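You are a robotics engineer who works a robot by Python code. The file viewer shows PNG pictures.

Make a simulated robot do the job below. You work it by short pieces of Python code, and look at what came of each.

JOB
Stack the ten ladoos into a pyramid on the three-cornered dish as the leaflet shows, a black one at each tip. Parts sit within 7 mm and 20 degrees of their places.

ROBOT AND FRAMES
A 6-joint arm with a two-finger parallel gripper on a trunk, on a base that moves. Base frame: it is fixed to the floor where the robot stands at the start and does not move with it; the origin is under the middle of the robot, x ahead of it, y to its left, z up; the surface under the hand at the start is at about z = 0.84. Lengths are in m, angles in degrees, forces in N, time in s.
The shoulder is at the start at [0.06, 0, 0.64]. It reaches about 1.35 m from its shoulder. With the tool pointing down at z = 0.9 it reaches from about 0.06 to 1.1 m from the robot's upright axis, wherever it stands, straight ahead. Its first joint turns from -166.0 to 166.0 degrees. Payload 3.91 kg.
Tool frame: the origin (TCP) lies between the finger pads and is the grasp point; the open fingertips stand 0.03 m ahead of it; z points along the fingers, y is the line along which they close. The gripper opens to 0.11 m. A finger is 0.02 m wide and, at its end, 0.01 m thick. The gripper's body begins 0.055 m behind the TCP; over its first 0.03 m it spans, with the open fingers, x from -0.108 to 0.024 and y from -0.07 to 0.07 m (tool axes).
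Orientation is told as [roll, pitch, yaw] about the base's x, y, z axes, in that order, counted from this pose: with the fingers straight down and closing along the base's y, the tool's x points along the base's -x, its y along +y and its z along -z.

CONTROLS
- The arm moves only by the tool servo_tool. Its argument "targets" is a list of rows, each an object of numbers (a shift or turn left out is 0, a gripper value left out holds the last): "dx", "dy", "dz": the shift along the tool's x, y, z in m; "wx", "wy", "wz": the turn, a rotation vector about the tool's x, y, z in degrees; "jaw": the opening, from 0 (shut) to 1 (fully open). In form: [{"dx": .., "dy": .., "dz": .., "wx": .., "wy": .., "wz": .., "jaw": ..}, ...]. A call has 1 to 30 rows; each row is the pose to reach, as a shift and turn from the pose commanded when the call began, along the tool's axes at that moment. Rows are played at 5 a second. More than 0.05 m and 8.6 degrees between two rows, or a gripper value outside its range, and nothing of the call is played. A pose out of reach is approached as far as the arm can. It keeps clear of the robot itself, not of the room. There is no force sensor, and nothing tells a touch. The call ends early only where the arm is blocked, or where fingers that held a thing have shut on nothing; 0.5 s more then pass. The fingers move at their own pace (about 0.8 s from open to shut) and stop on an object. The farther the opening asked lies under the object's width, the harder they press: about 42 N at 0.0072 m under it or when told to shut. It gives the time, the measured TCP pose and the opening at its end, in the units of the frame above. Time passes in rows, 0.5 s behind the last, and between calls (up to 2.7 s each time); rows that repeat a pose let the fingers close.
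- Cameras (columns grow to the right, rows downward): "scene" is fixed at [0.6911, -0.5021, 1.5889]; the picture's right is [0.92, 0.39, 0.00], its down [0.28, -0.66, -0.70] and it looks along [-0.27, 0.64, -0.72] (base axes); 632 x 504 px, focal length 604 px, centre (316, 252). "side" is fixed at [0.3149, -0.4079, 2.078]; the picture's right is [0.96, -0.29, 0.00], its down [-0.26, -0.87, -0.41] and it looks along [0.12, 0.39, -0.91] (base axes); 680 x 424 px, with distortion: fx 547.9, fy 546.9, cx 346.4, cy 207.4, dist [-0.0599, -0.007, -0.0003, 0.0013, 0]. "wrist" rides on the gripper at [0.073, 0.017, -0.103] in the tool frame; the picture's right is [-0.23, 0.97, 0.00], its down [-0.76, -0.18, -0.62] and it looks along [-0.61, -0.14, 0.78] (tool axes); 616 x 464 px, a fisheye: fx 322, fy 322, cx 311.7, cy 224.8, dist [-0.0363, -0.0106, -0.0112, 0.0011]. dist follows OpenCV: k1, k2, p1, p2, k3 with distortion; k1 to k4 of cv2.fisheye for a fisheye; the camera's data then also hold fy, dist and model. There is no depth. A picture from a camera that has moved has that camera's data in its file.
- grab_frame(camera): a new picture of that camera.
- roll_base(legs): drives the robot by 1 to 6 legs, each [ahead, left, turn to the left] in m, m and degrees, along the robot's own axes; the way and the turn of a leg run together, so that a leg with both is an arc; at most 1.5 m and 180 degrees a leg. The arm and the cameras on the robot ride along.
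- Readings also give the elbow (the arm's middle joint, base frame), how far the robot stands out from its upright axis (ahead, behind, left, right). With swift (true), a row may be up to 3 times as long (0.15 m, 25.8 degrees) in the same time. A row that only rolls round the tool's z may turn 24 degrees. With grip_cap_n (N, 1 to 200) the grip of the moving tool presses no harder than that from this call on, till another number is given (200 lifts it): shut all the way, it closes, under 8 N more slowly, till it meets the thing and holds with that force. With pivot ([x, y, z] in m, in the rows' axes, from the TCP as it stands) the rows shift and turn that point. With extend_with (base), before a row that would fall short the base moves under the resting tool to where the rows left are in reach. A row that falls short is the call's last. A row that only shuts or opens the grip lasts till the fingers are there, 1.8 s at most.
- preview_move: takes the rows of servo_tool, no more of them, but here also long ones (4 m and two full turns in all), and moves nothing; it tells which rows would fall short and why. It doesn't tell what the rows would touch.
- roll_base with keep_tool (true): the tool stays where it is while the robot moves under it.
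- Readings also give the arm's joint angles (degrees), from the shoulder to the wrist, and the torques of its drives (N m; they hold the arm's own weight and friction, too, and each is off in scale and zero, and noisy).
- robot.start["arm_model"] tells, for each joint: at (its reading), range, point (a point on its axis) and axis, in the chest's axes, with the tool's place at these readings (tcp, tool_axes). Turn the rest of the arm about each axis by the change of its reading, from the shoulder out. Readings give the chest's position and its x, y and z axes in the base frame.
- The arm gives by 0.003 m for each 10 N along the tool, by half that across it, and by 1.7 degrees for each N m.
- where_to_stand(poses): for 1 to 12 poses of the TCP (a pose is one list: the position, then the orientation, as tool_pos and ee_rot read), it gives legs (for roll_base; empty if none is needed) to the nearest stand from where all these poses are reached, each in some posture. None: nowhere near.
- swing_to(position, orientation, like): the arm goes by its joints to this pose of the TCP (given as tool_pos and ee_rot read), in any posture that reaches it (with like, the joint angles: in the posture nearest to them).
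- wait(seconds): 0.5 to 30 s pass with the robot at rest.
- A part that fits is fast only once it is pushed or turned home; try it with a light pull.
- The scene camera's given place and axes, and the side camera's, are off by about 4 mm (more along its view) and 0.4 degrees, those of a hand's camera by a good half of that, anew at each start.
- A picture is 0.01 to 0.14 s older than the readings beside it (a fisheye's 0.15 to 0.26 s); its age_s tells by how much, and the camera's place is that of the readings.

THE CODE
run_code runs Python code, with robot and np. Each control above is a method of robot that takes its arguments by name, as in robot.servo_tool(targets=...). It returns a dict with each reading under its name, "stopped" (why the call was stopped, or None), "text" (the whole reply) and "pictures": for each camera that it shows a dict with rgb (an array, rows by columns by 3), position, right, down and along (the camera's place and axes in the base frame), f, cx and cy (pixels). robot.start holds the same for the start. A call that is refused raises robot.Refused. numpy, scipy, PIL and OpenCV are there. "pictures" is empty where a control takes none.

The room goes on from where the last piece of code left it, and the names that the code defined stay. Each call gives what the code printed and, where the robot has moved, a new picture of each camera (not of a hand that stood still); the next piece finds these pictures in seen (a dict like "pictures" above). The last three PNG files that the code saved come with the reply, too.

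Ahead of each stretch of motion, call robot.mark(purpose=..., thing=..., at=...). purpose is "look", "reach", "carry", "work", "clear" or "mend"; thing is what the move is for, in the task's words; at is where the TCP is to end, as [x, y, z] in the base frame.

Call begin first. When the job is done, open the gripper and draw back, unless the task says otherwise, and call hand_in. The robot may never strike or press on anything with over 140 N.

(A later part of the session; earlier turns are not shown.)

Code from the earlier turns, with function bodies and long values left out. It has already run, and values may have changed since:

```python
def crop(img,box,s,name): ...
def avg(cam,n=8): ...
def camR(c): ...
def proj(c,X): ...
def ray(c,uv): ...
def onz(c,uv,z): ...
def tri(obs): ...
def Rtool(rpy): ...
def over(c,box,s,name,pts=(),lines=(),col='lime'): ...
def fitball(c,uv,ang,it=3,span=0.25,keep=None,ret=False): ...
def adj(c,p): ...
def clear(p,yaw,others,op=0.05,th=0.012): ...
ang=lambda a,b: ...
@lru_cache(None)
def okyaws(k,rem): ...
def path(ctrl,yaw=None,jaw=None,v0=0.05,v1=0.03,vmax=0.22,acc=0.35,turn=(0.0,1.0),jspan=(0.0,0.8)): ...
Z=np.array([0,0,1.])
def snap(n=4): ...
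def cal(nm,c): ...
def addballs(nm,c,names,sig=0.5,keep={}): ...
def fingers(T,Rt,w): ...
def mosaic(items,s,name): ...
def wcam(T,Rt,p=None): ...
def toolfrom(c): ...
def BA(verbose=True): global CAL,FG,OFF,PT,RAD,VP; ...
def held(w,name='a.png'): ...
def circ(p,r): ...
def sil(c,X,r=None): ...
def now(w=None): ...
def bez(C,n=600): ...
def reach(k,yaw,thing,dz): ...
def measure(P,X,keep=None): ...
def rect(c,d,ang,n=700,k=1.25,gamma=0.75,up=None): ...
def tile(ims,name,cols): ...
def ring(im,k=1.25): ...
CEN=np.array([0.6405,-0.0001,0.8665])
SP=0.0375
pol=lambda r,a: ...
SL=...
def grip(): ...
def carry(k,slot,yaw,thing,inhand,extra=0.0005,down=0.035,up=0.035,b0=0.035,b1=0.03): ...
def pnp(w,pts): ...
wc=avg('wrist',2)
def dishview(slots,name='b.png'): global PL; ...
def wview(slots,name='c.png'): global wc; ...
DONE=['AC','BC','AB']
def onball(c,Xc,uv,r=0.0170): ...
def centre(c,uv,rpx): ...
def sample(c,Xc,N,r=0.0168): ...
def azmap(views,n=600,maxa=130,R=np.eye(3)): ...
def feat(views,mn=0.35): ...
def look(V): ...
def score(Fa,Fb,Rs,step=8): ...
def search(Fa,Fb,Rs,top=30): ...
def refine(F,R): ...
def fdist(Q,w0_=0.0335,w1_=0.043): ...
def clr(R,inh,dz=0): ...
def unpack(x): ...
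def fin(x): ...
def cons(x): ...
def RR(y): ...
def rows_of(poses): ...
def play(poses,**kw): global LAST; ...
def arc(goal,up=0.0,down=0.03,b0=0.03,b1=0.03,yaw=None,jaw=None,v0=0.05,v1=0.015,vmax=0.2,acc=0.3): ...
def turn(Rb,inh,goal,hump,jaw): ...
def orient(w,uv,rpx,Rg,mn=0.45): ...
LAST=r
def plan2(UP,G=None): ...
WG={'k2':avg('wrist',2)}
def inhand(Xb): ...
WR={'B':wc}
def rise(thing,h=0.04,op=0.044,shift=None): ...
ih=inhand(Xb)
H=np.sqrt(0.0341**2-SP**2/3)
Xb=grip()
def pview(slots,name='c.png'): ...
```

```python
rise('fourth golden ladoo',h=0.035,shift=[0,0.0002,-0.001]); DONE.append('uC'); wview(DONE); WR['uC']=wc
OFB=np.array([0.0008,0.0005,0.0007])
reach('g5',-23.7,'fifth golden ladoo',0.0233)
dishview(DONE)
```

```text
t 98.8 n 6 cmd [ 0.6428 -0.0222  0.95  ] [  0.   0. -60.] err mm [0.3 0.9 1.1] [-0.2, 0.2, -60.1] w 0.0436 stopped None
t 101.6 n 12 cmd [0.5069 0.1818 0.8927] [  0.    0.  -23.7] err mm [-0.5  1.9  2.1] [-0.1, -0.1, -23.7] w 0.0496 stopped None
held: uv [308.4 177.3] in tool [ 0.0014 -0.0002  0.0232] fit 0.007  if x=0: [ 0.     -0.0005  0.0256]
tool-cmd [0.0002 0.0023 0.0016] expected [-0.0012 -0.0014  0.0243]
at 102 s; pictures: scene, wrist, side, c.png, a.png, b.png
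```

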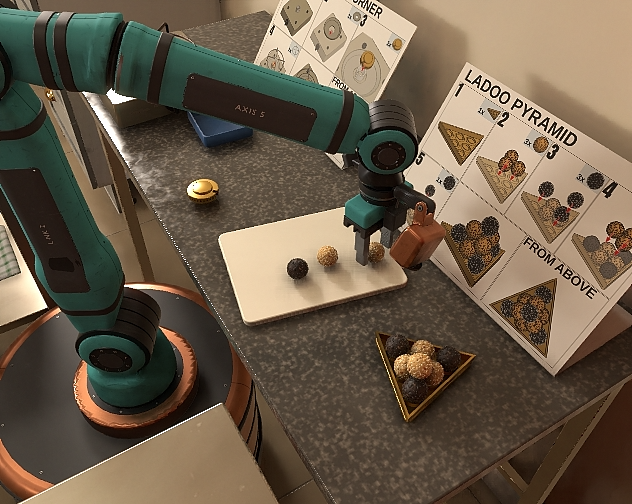

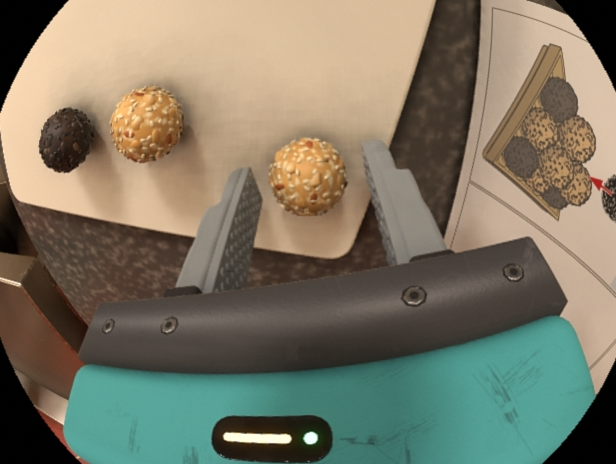

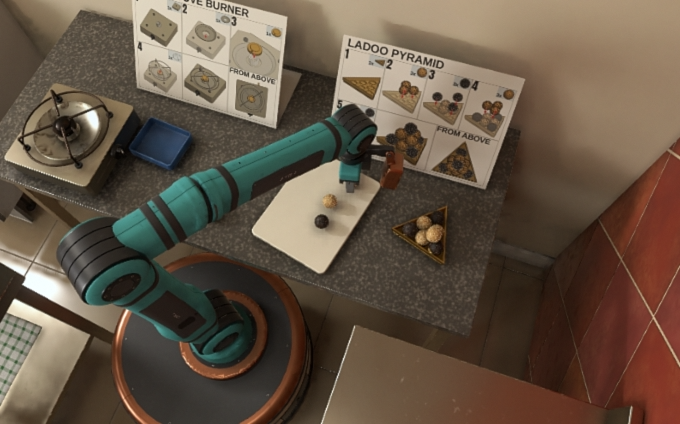

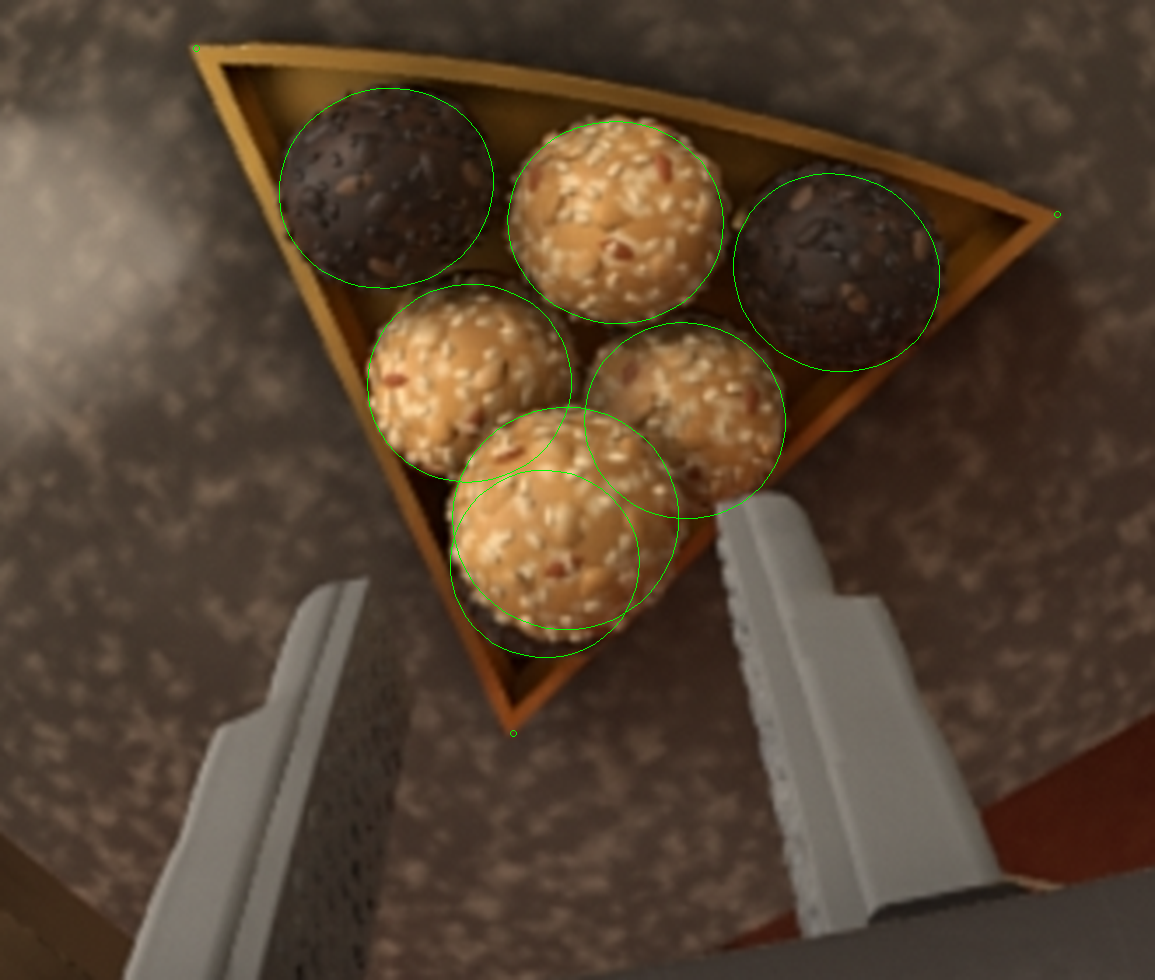

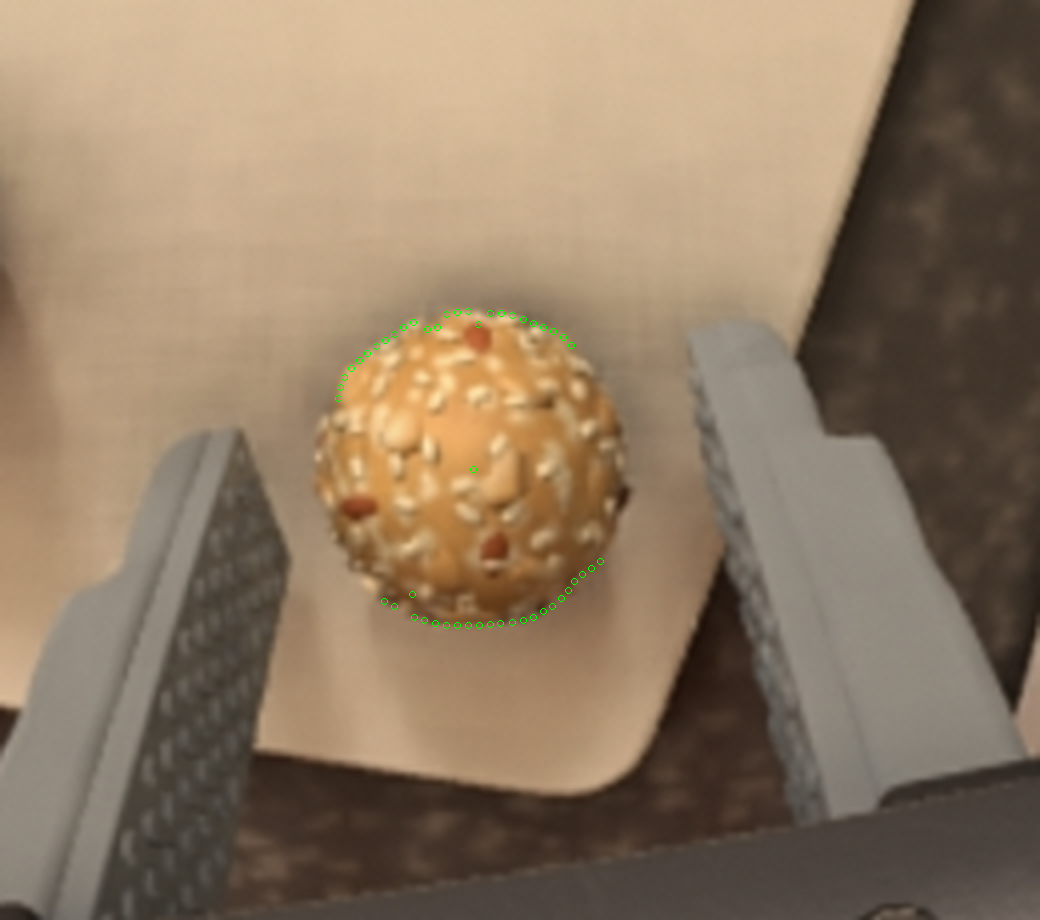

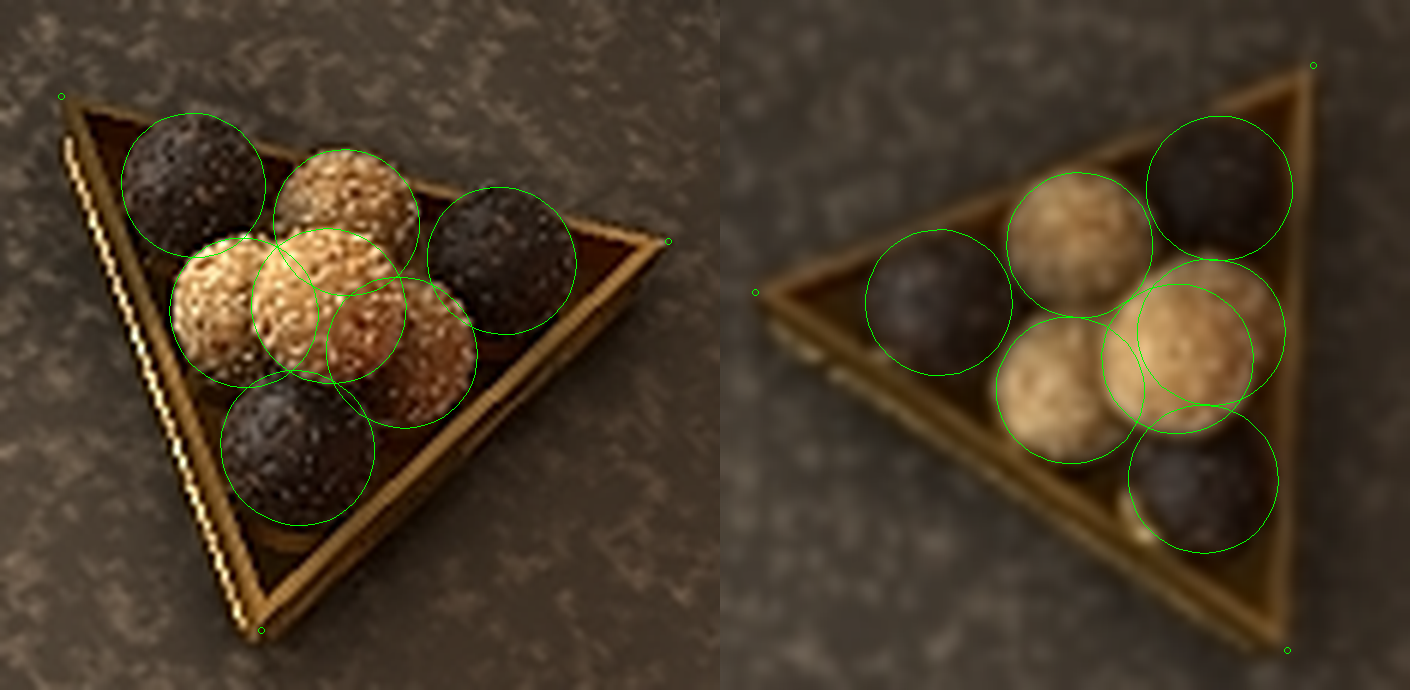

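```python
OFD=np.array([0.0003,0.0003,0.0008])
Xb=grip(); WG['g5']=avg('wrist',2)
carry('g5','uA',-23.7,'fifth golden ladoo',[0.0003,0,0.0229],extra=0.0002,down=0.03,up=0.03,b0=0.04,b1=0.02)
pview(DONE+['uA'])
```

```text
t 103.0 n 1 cmd [0.5069 0.1818 0.8927] [  0.    0.  -23.7] err mm [1.7 0.9 2.7] [-0.2, 0.0, -23.7] w 0.0336 stopped None
held: uv [309.7 179. ] in tool [0.0017 0.0006 0.0208] fit 0.007  if x=0: [0.     0.0001 0.0238]
{'g1': -0.8, 'g2': -1.0, 'g3': 15.8, 'g4': 2.7, 'k4': -0.8}
t 106.0 n 13 cmd [0.6207 0.0084 0.9151] [  0.    0.  -23.7] err mm [1.3 1.2 1.2] [-0.1, 0.2, -23.7] w 0.0336 stopped None
held: uv [309.9 178.8] in tool [0.0019 0.0007 0.0205] fit 0.006  if x=0: [0.     0.0002 0.024 ]
tool-cmd [0.0016 0.0011 0.0012] ball-slot [0.0013 0.0008 0.0006]
[0.94, -23.85, -0.17, -19.96, -0.1, 0.0, -0.09]
at 106 s; pictures: scene, wrist, side, a.png, b.png, c.png
```

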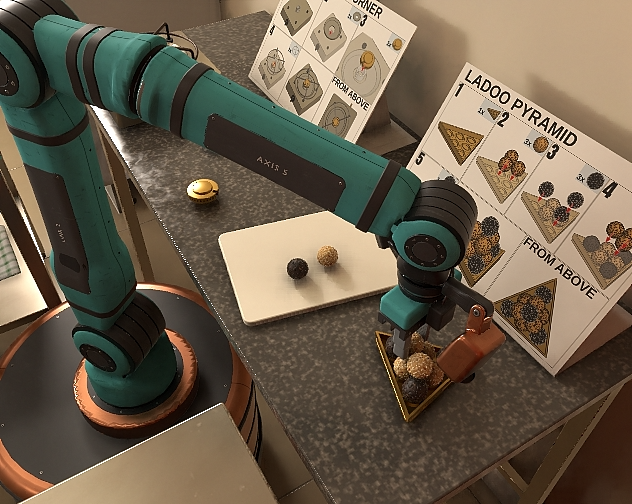

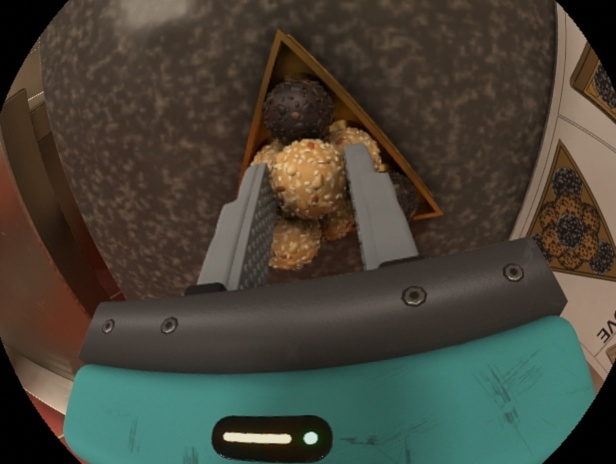

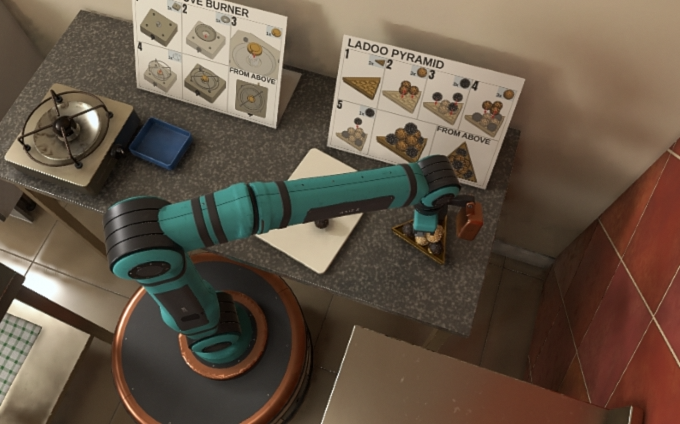

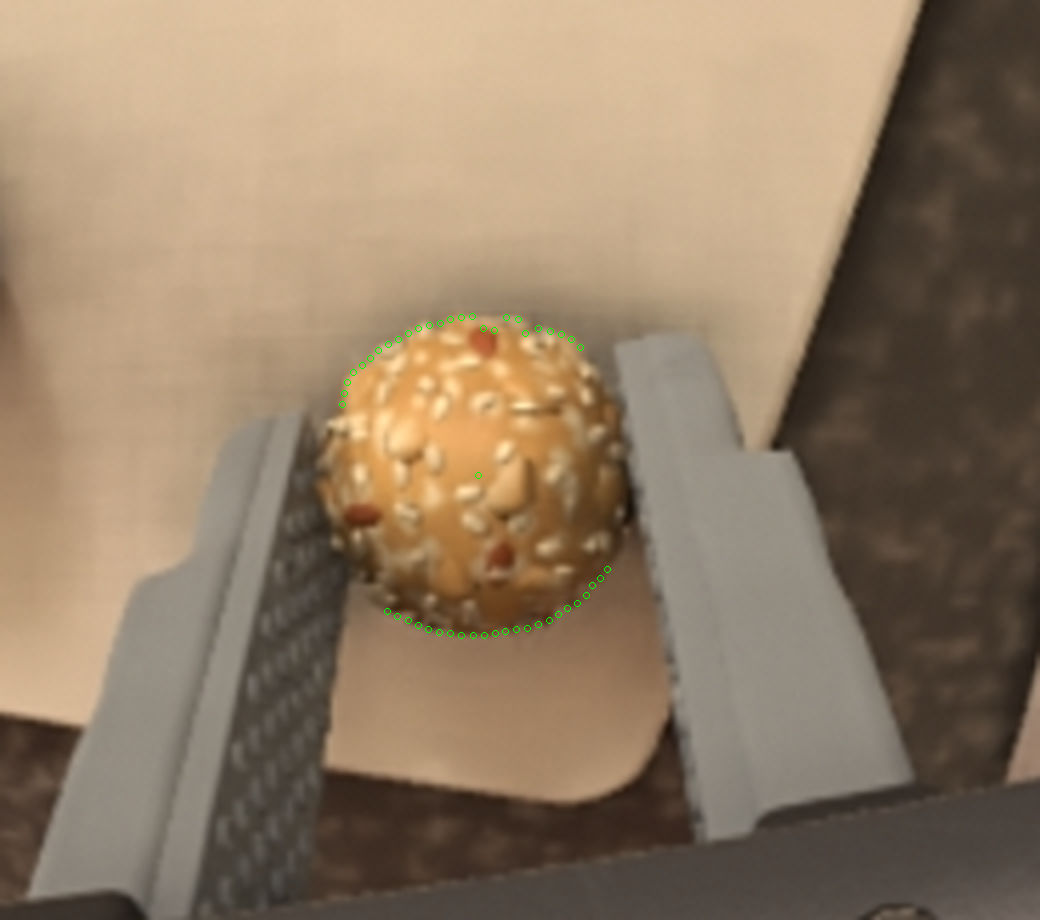

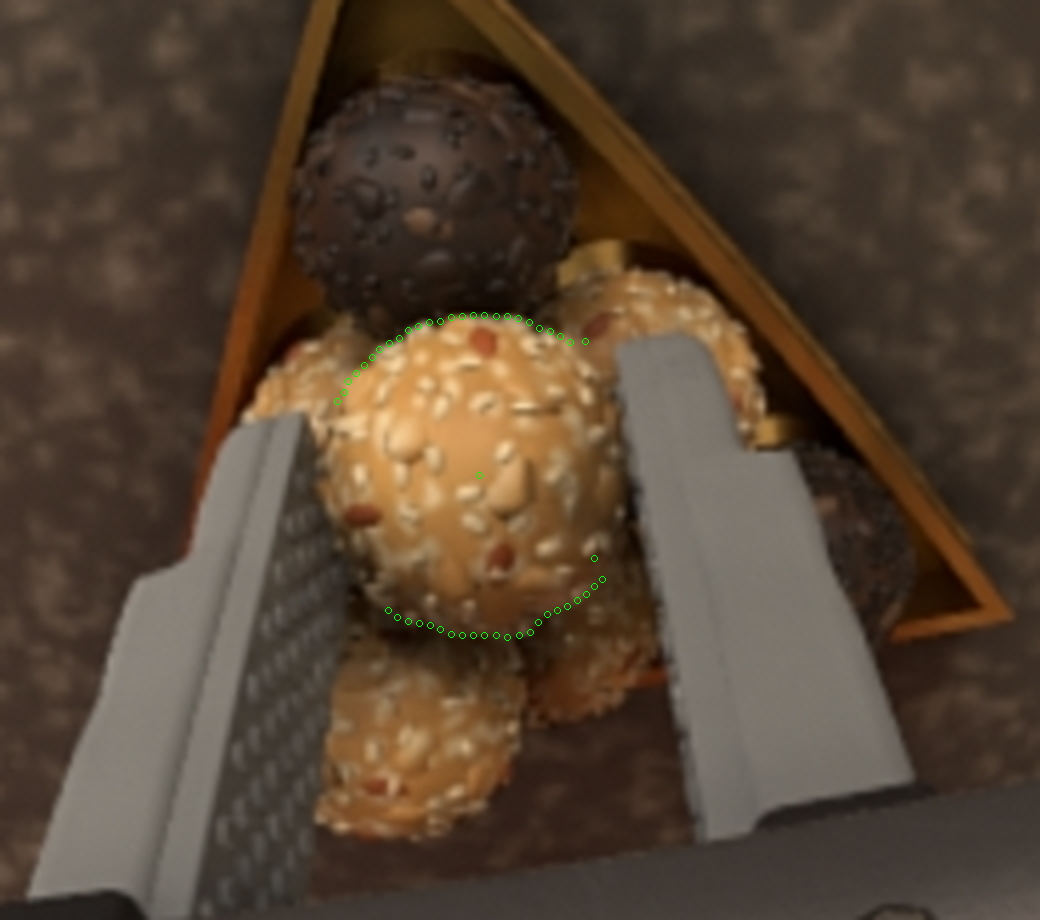

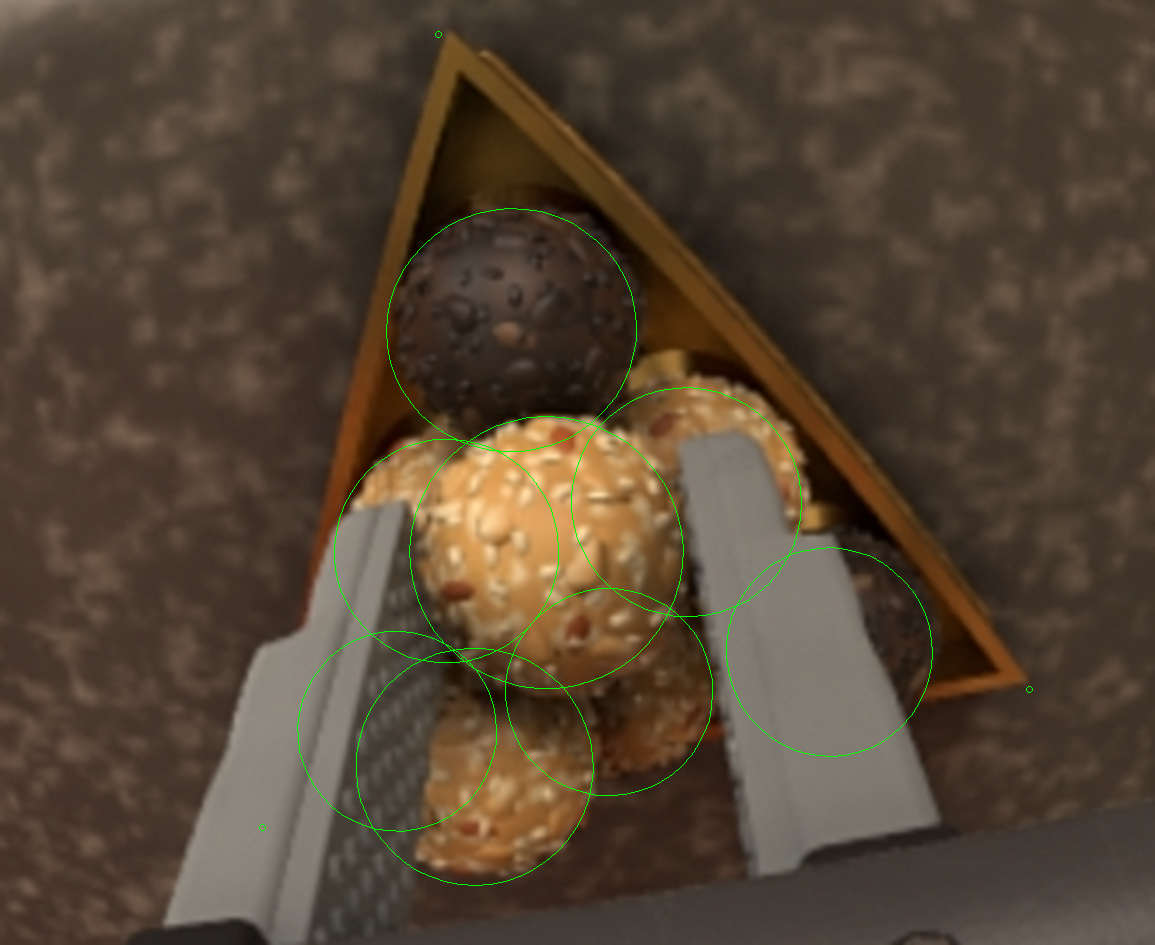

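```python
rise('fifth golden ladoo',h=0.035,shift=[-0.0004,0.0001,-0.0006]); DONE.append('uA'); wview(DONE); WR['uA']=wc
print(clear(PT['g6'],36.3,[PT['k3']]))
reach('g6',36.3,'sixth golden ladoo',0.0233)
dishview(DONE)
```

```text
t 107.9 n 6 cmd [0.6203 0.0085 0.9495] [  0.    0.  -23.7] err mm [1.3 1.  2.3] [-0.1, 0.3, -23.7] w 0.0438 stopped None
0.027031867381292197
t 110.9 n 13 cmd [0.4383 0.1415 0.8927] [ 0.   0.  36.3] err mm [ 0.2 -0.2  1. ] [0.1, 0.1, 36.3] w 0.0497 stopped None
held: uv [309.6 176.7] in tool [0.0007 0.0002 0.0246] fit 0.015  if x=0: [0.     0.     0.0259]
tool-cmd [0.0002 0.0004 0.0012] expected [-0.0006 -0.0004  0.0238]
at 111 s; pictures: scene, wrist, side, c.png, a.png, b.png
```

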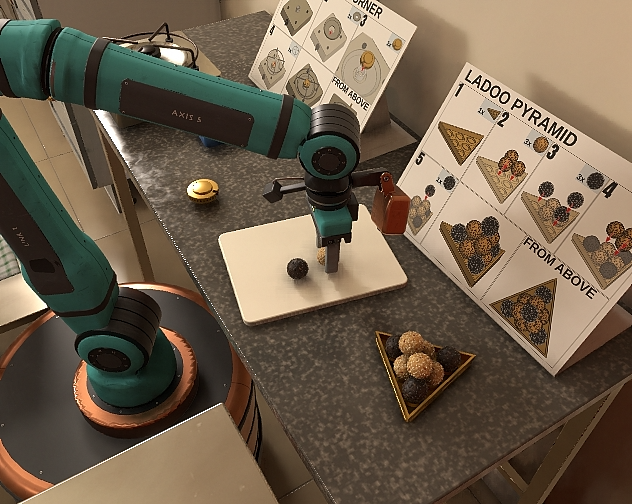

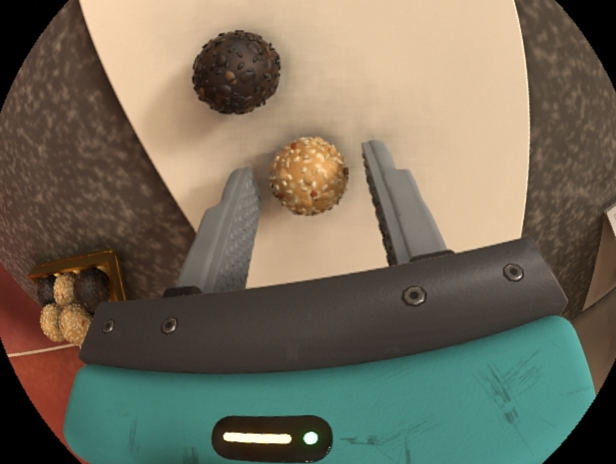

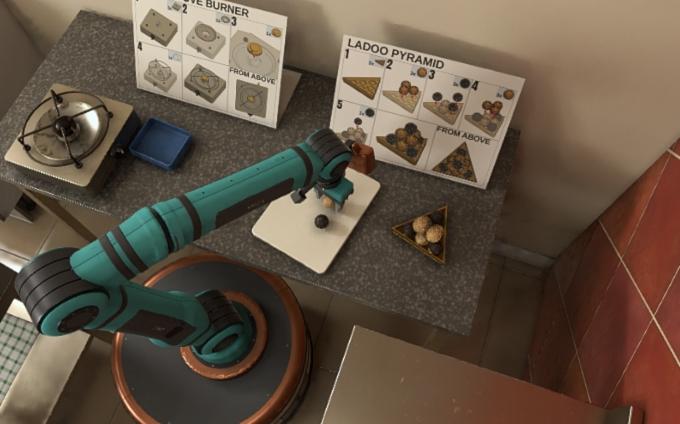

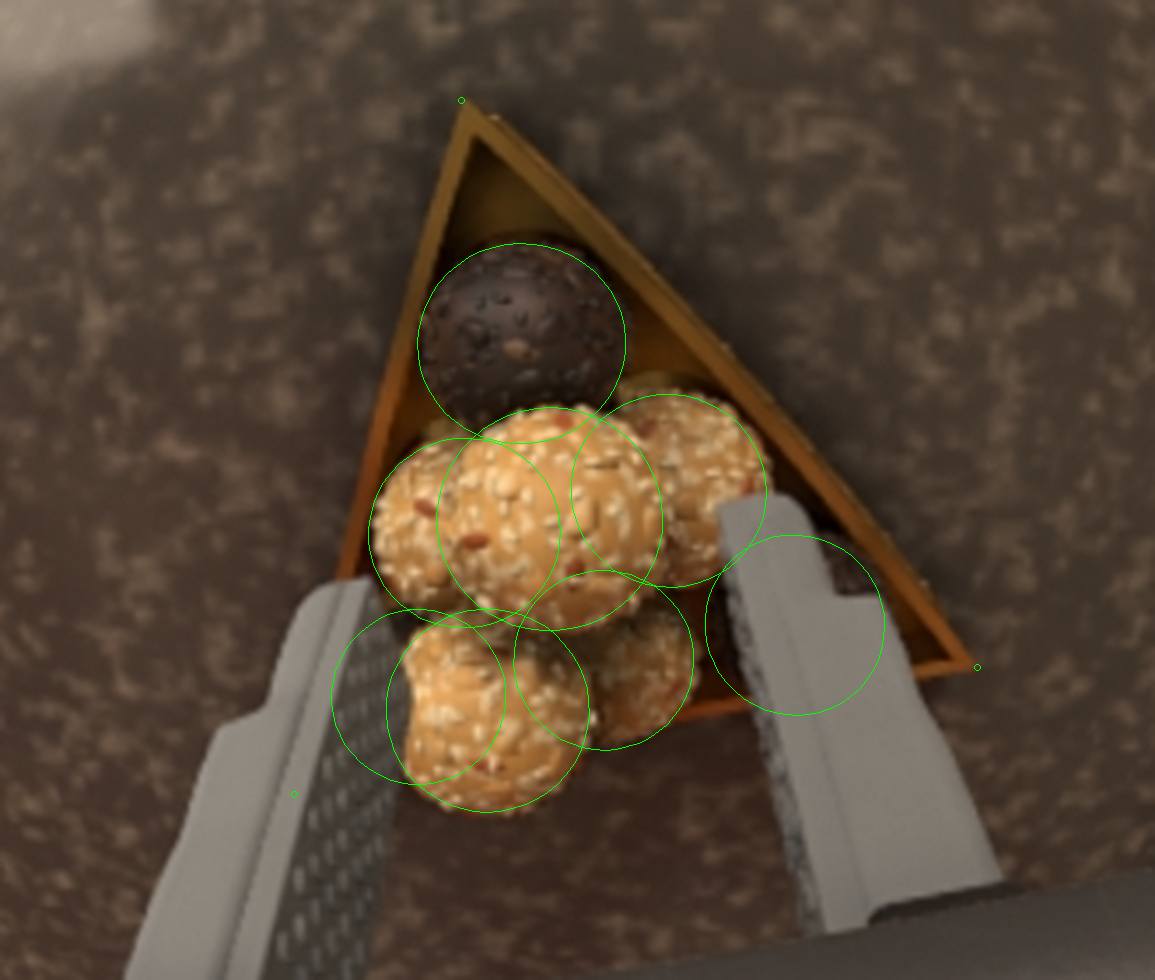

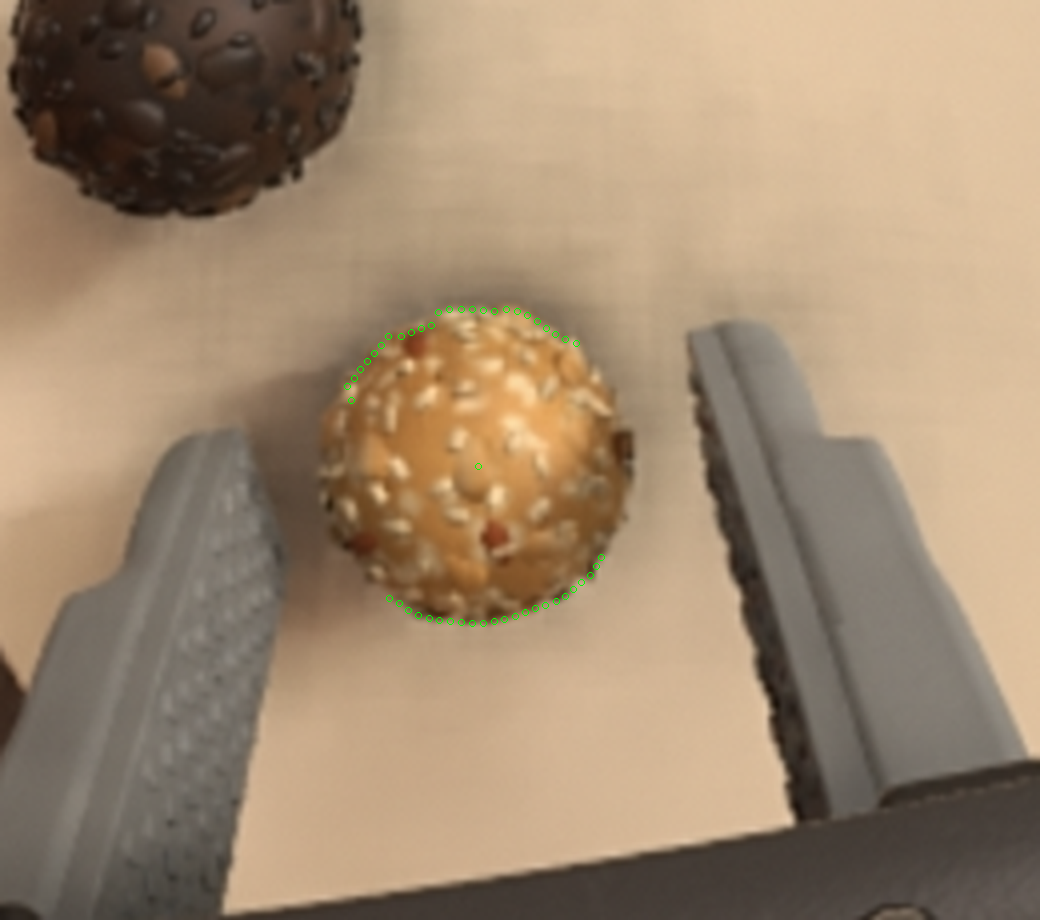

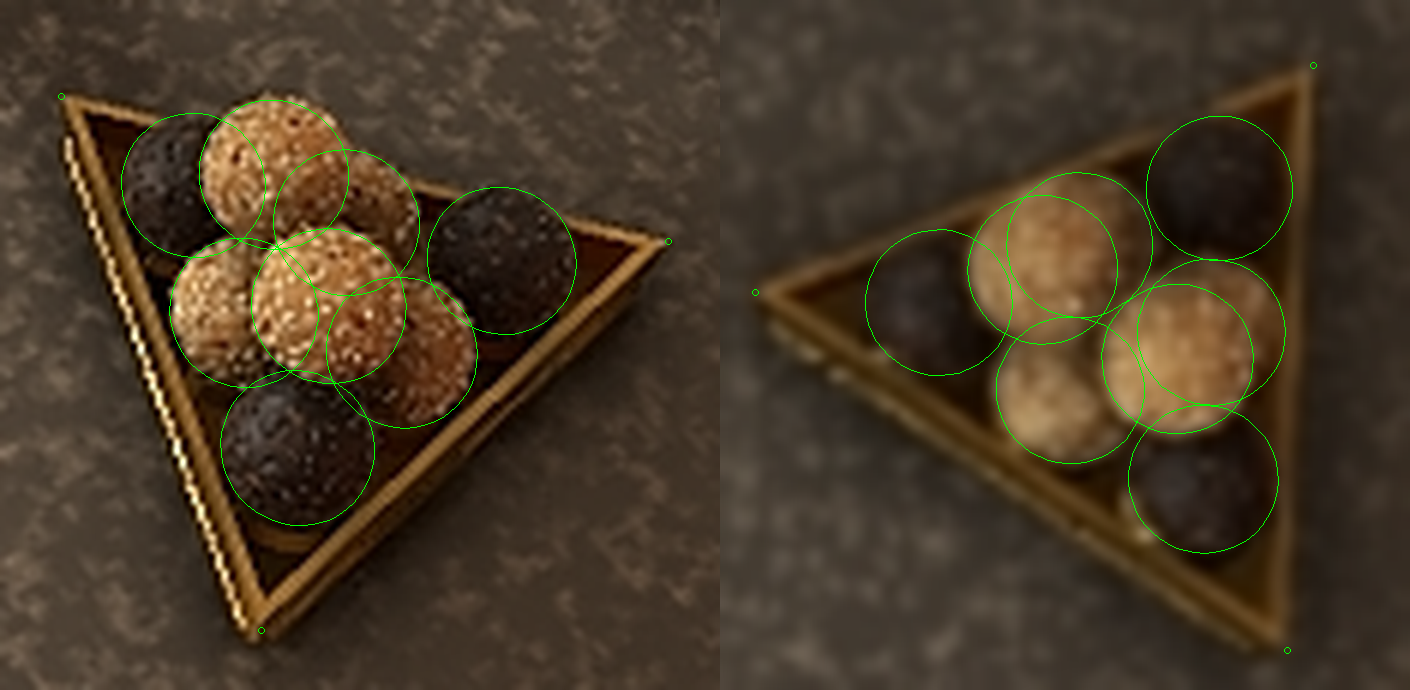

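```python
OFD=np.array([0.0004,0.0004,0.0008])
Xb=grip(); WG['g6']=avg('wrist',2)
carry('g6','uB',36.3,'sixth golden ladoo',[0.0004,0,0.0232],extra=0.0002,down=0.042,up=0.03,b0=0.055,b1=0.028)
pview(DONE+['uB'])
```

```text
t 112.1 n 1 cmd [0.4383 0.1415 0.8927] [ 0.   0.  36.3] err mm [ 0.9 -0.1  1.2] [0.1, -0.1, 36.4] w 0.0337 stopped None
held: uv [309.2 178.7] in tool [0.0012 0.0002 0.022 ] fit 0.012  if x=0: [ 0.     -0.0001  0.0241]
{'g1': -0.9, 'g2': 15.8, 'g3': -0.8, 'g4': 2.8, 'g5': 2.9, 'k2': -0.8}
t 115.4 n 15 cmd [0.6579 0.0128 0.9154] [ 0.   0.  36.3] err mm [-0.1 -1.1  2.6] [0.1, -0.2, 36.4] w 0.0337 stopped None
held: uv [311.  178.7] in tool [0.0026 0.0013 0.0193] fit 0.024  if x=0: [0.     0.0007 0.0239]
tool-cmd [0.0002 0.     0.0015] ball-slot [-0.0001 -0.0002  0.0009]
[1.78, -27.32, -0.32, -19.51, 0.01, -0.19, -0.09]
at 115 s; pictures: scene, wrist, side, a.png, b.png, c.png
```

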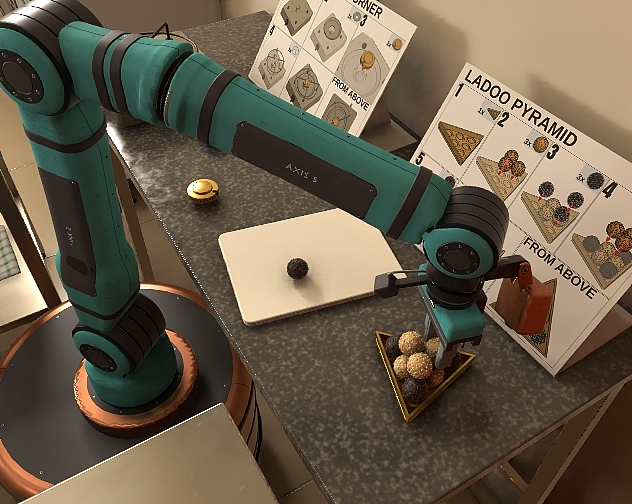

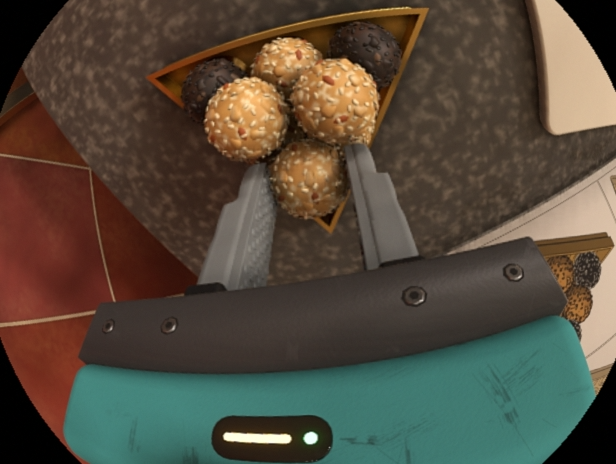

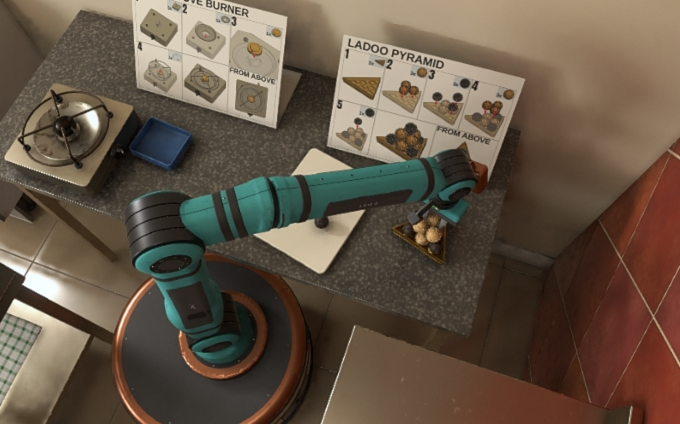

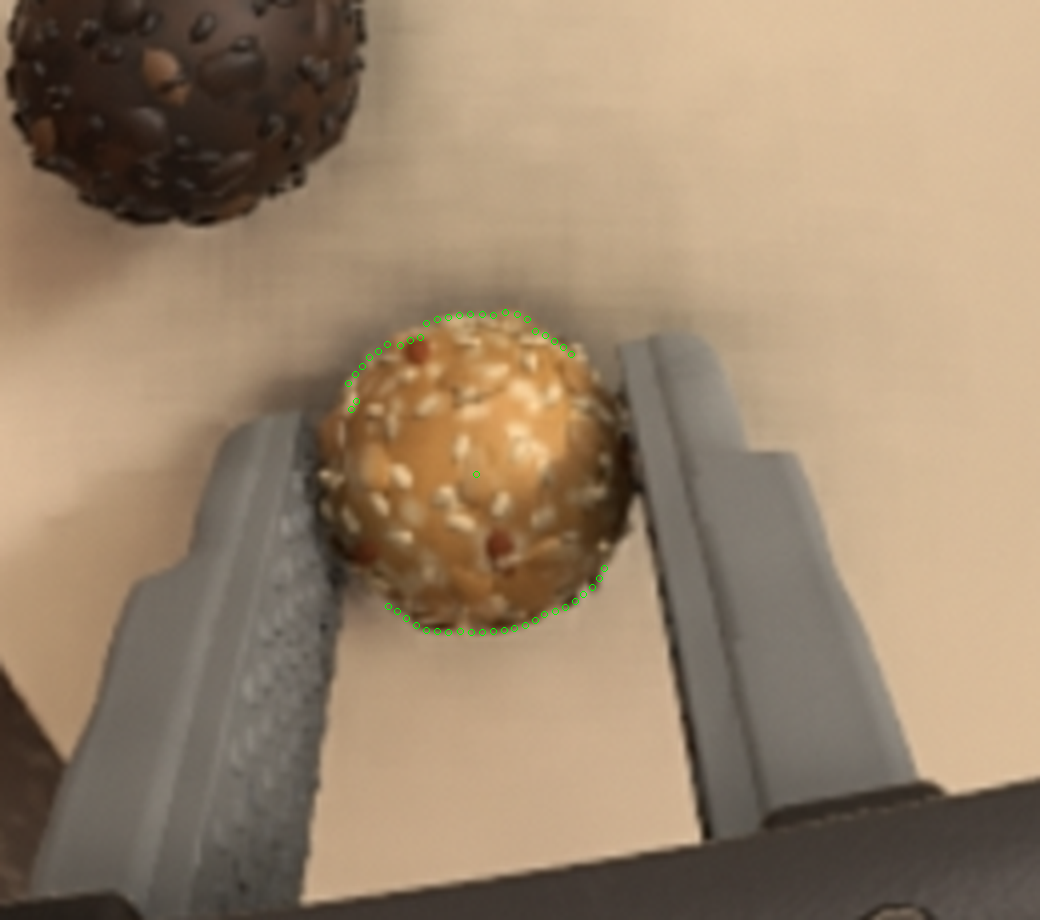

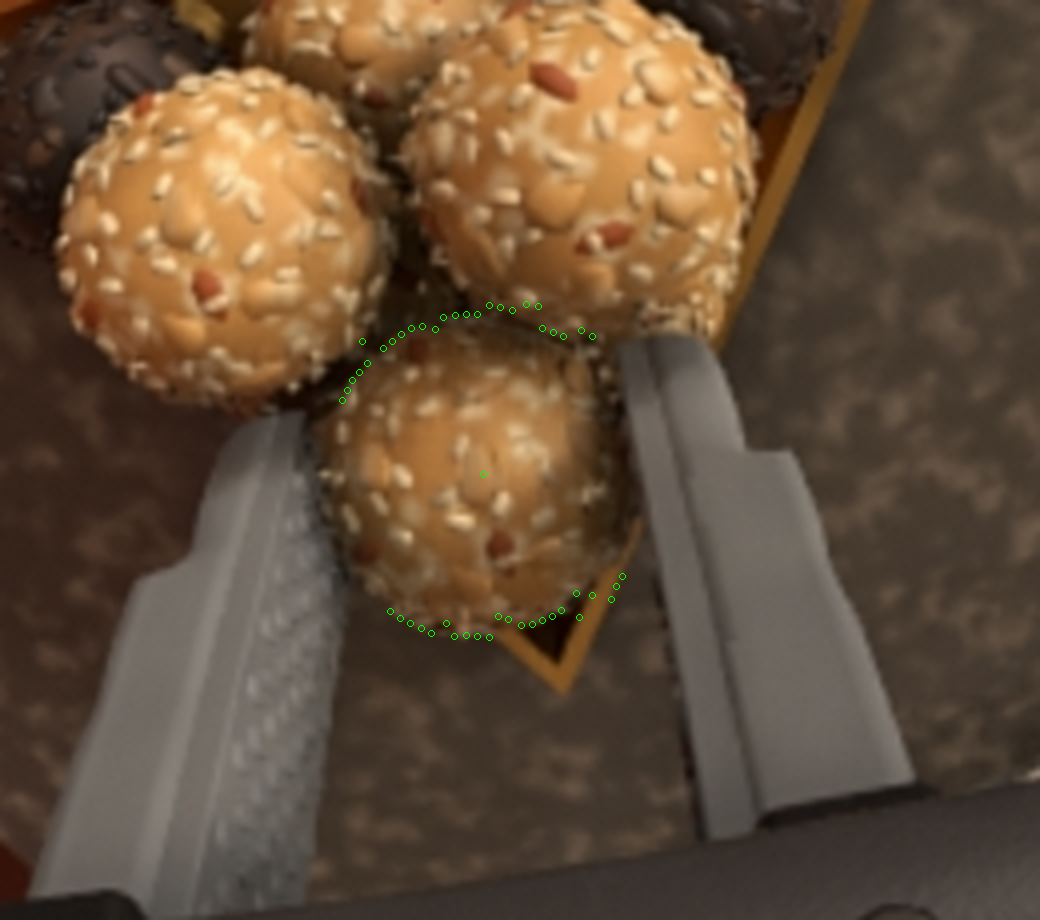

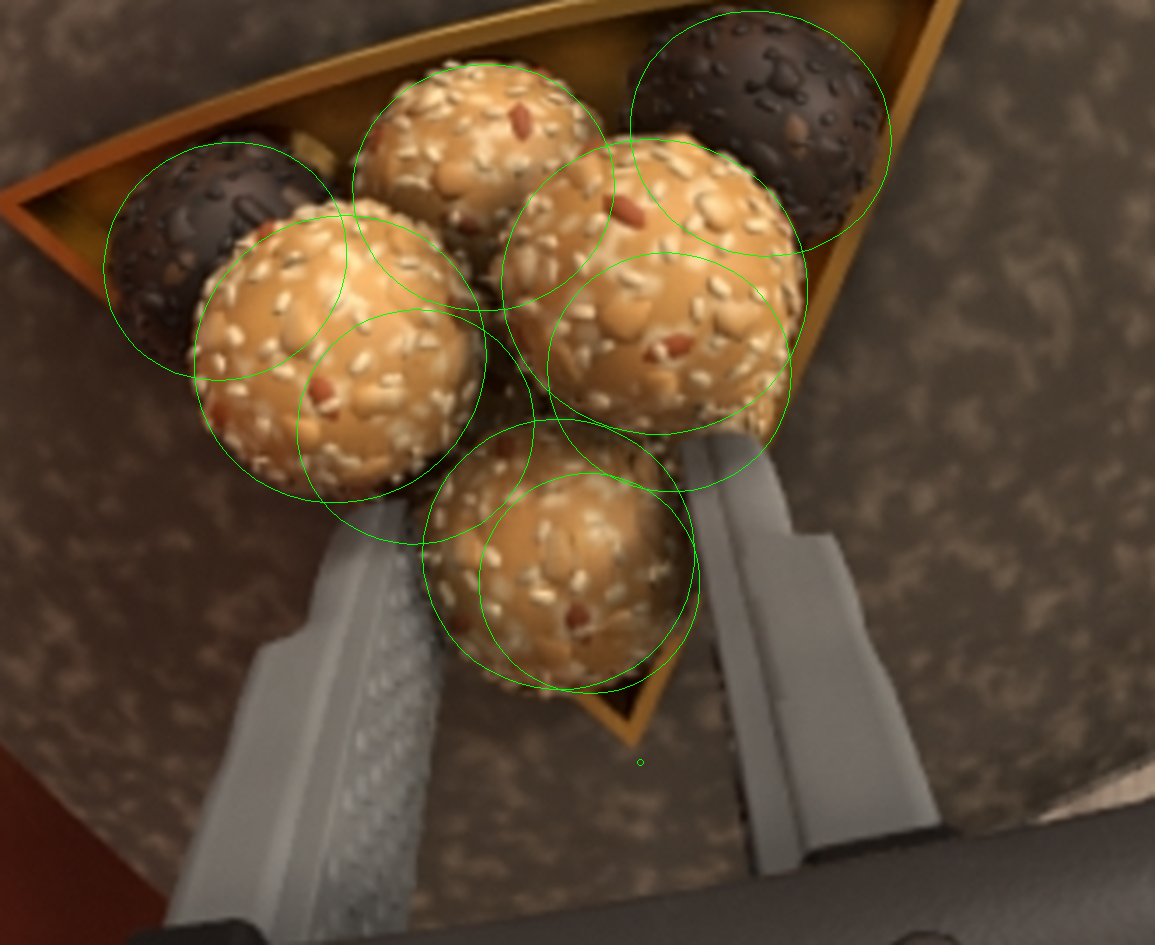

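```python
rise('sixth golden ladoo',h=0.042,shift=[-0.0003,-0.0001,-0.0006]); DONE.append('uB'); wview(DONE); WR['uB']=wc
reach('k3',36.3,'last black ladoo',0.0233)
dishview(DONE)
```

```text
t 117.3 n 6 cmd [0.6576 0.0127 0.9568] [ 0.   0.  36.3] err mm [-0.4  0.   0.3] [0.1, -0.1, 36.4] w 0.0434 stopped None
t 120.3 n 12 cmd [0.4044 0.0959 0.8926] [ 0.   0.  36.3] err mm [-0.6  2.2  1.2] [0.1, -0.1, 36.4] w 0.0493 stopped None
held: uv [307.2 177.4] in tool [ 0.0017 -0.0006  0.0226] fit 0.008  if x=0: [ 0.     -0.001   0.0257]
tool-cmd [-0.0006  0.002   0.0018] expected [-0.0002 -0.0021  0.0244]
at 120 s; pictures: scene, wrist, side, c.png, a.png, b.png
```

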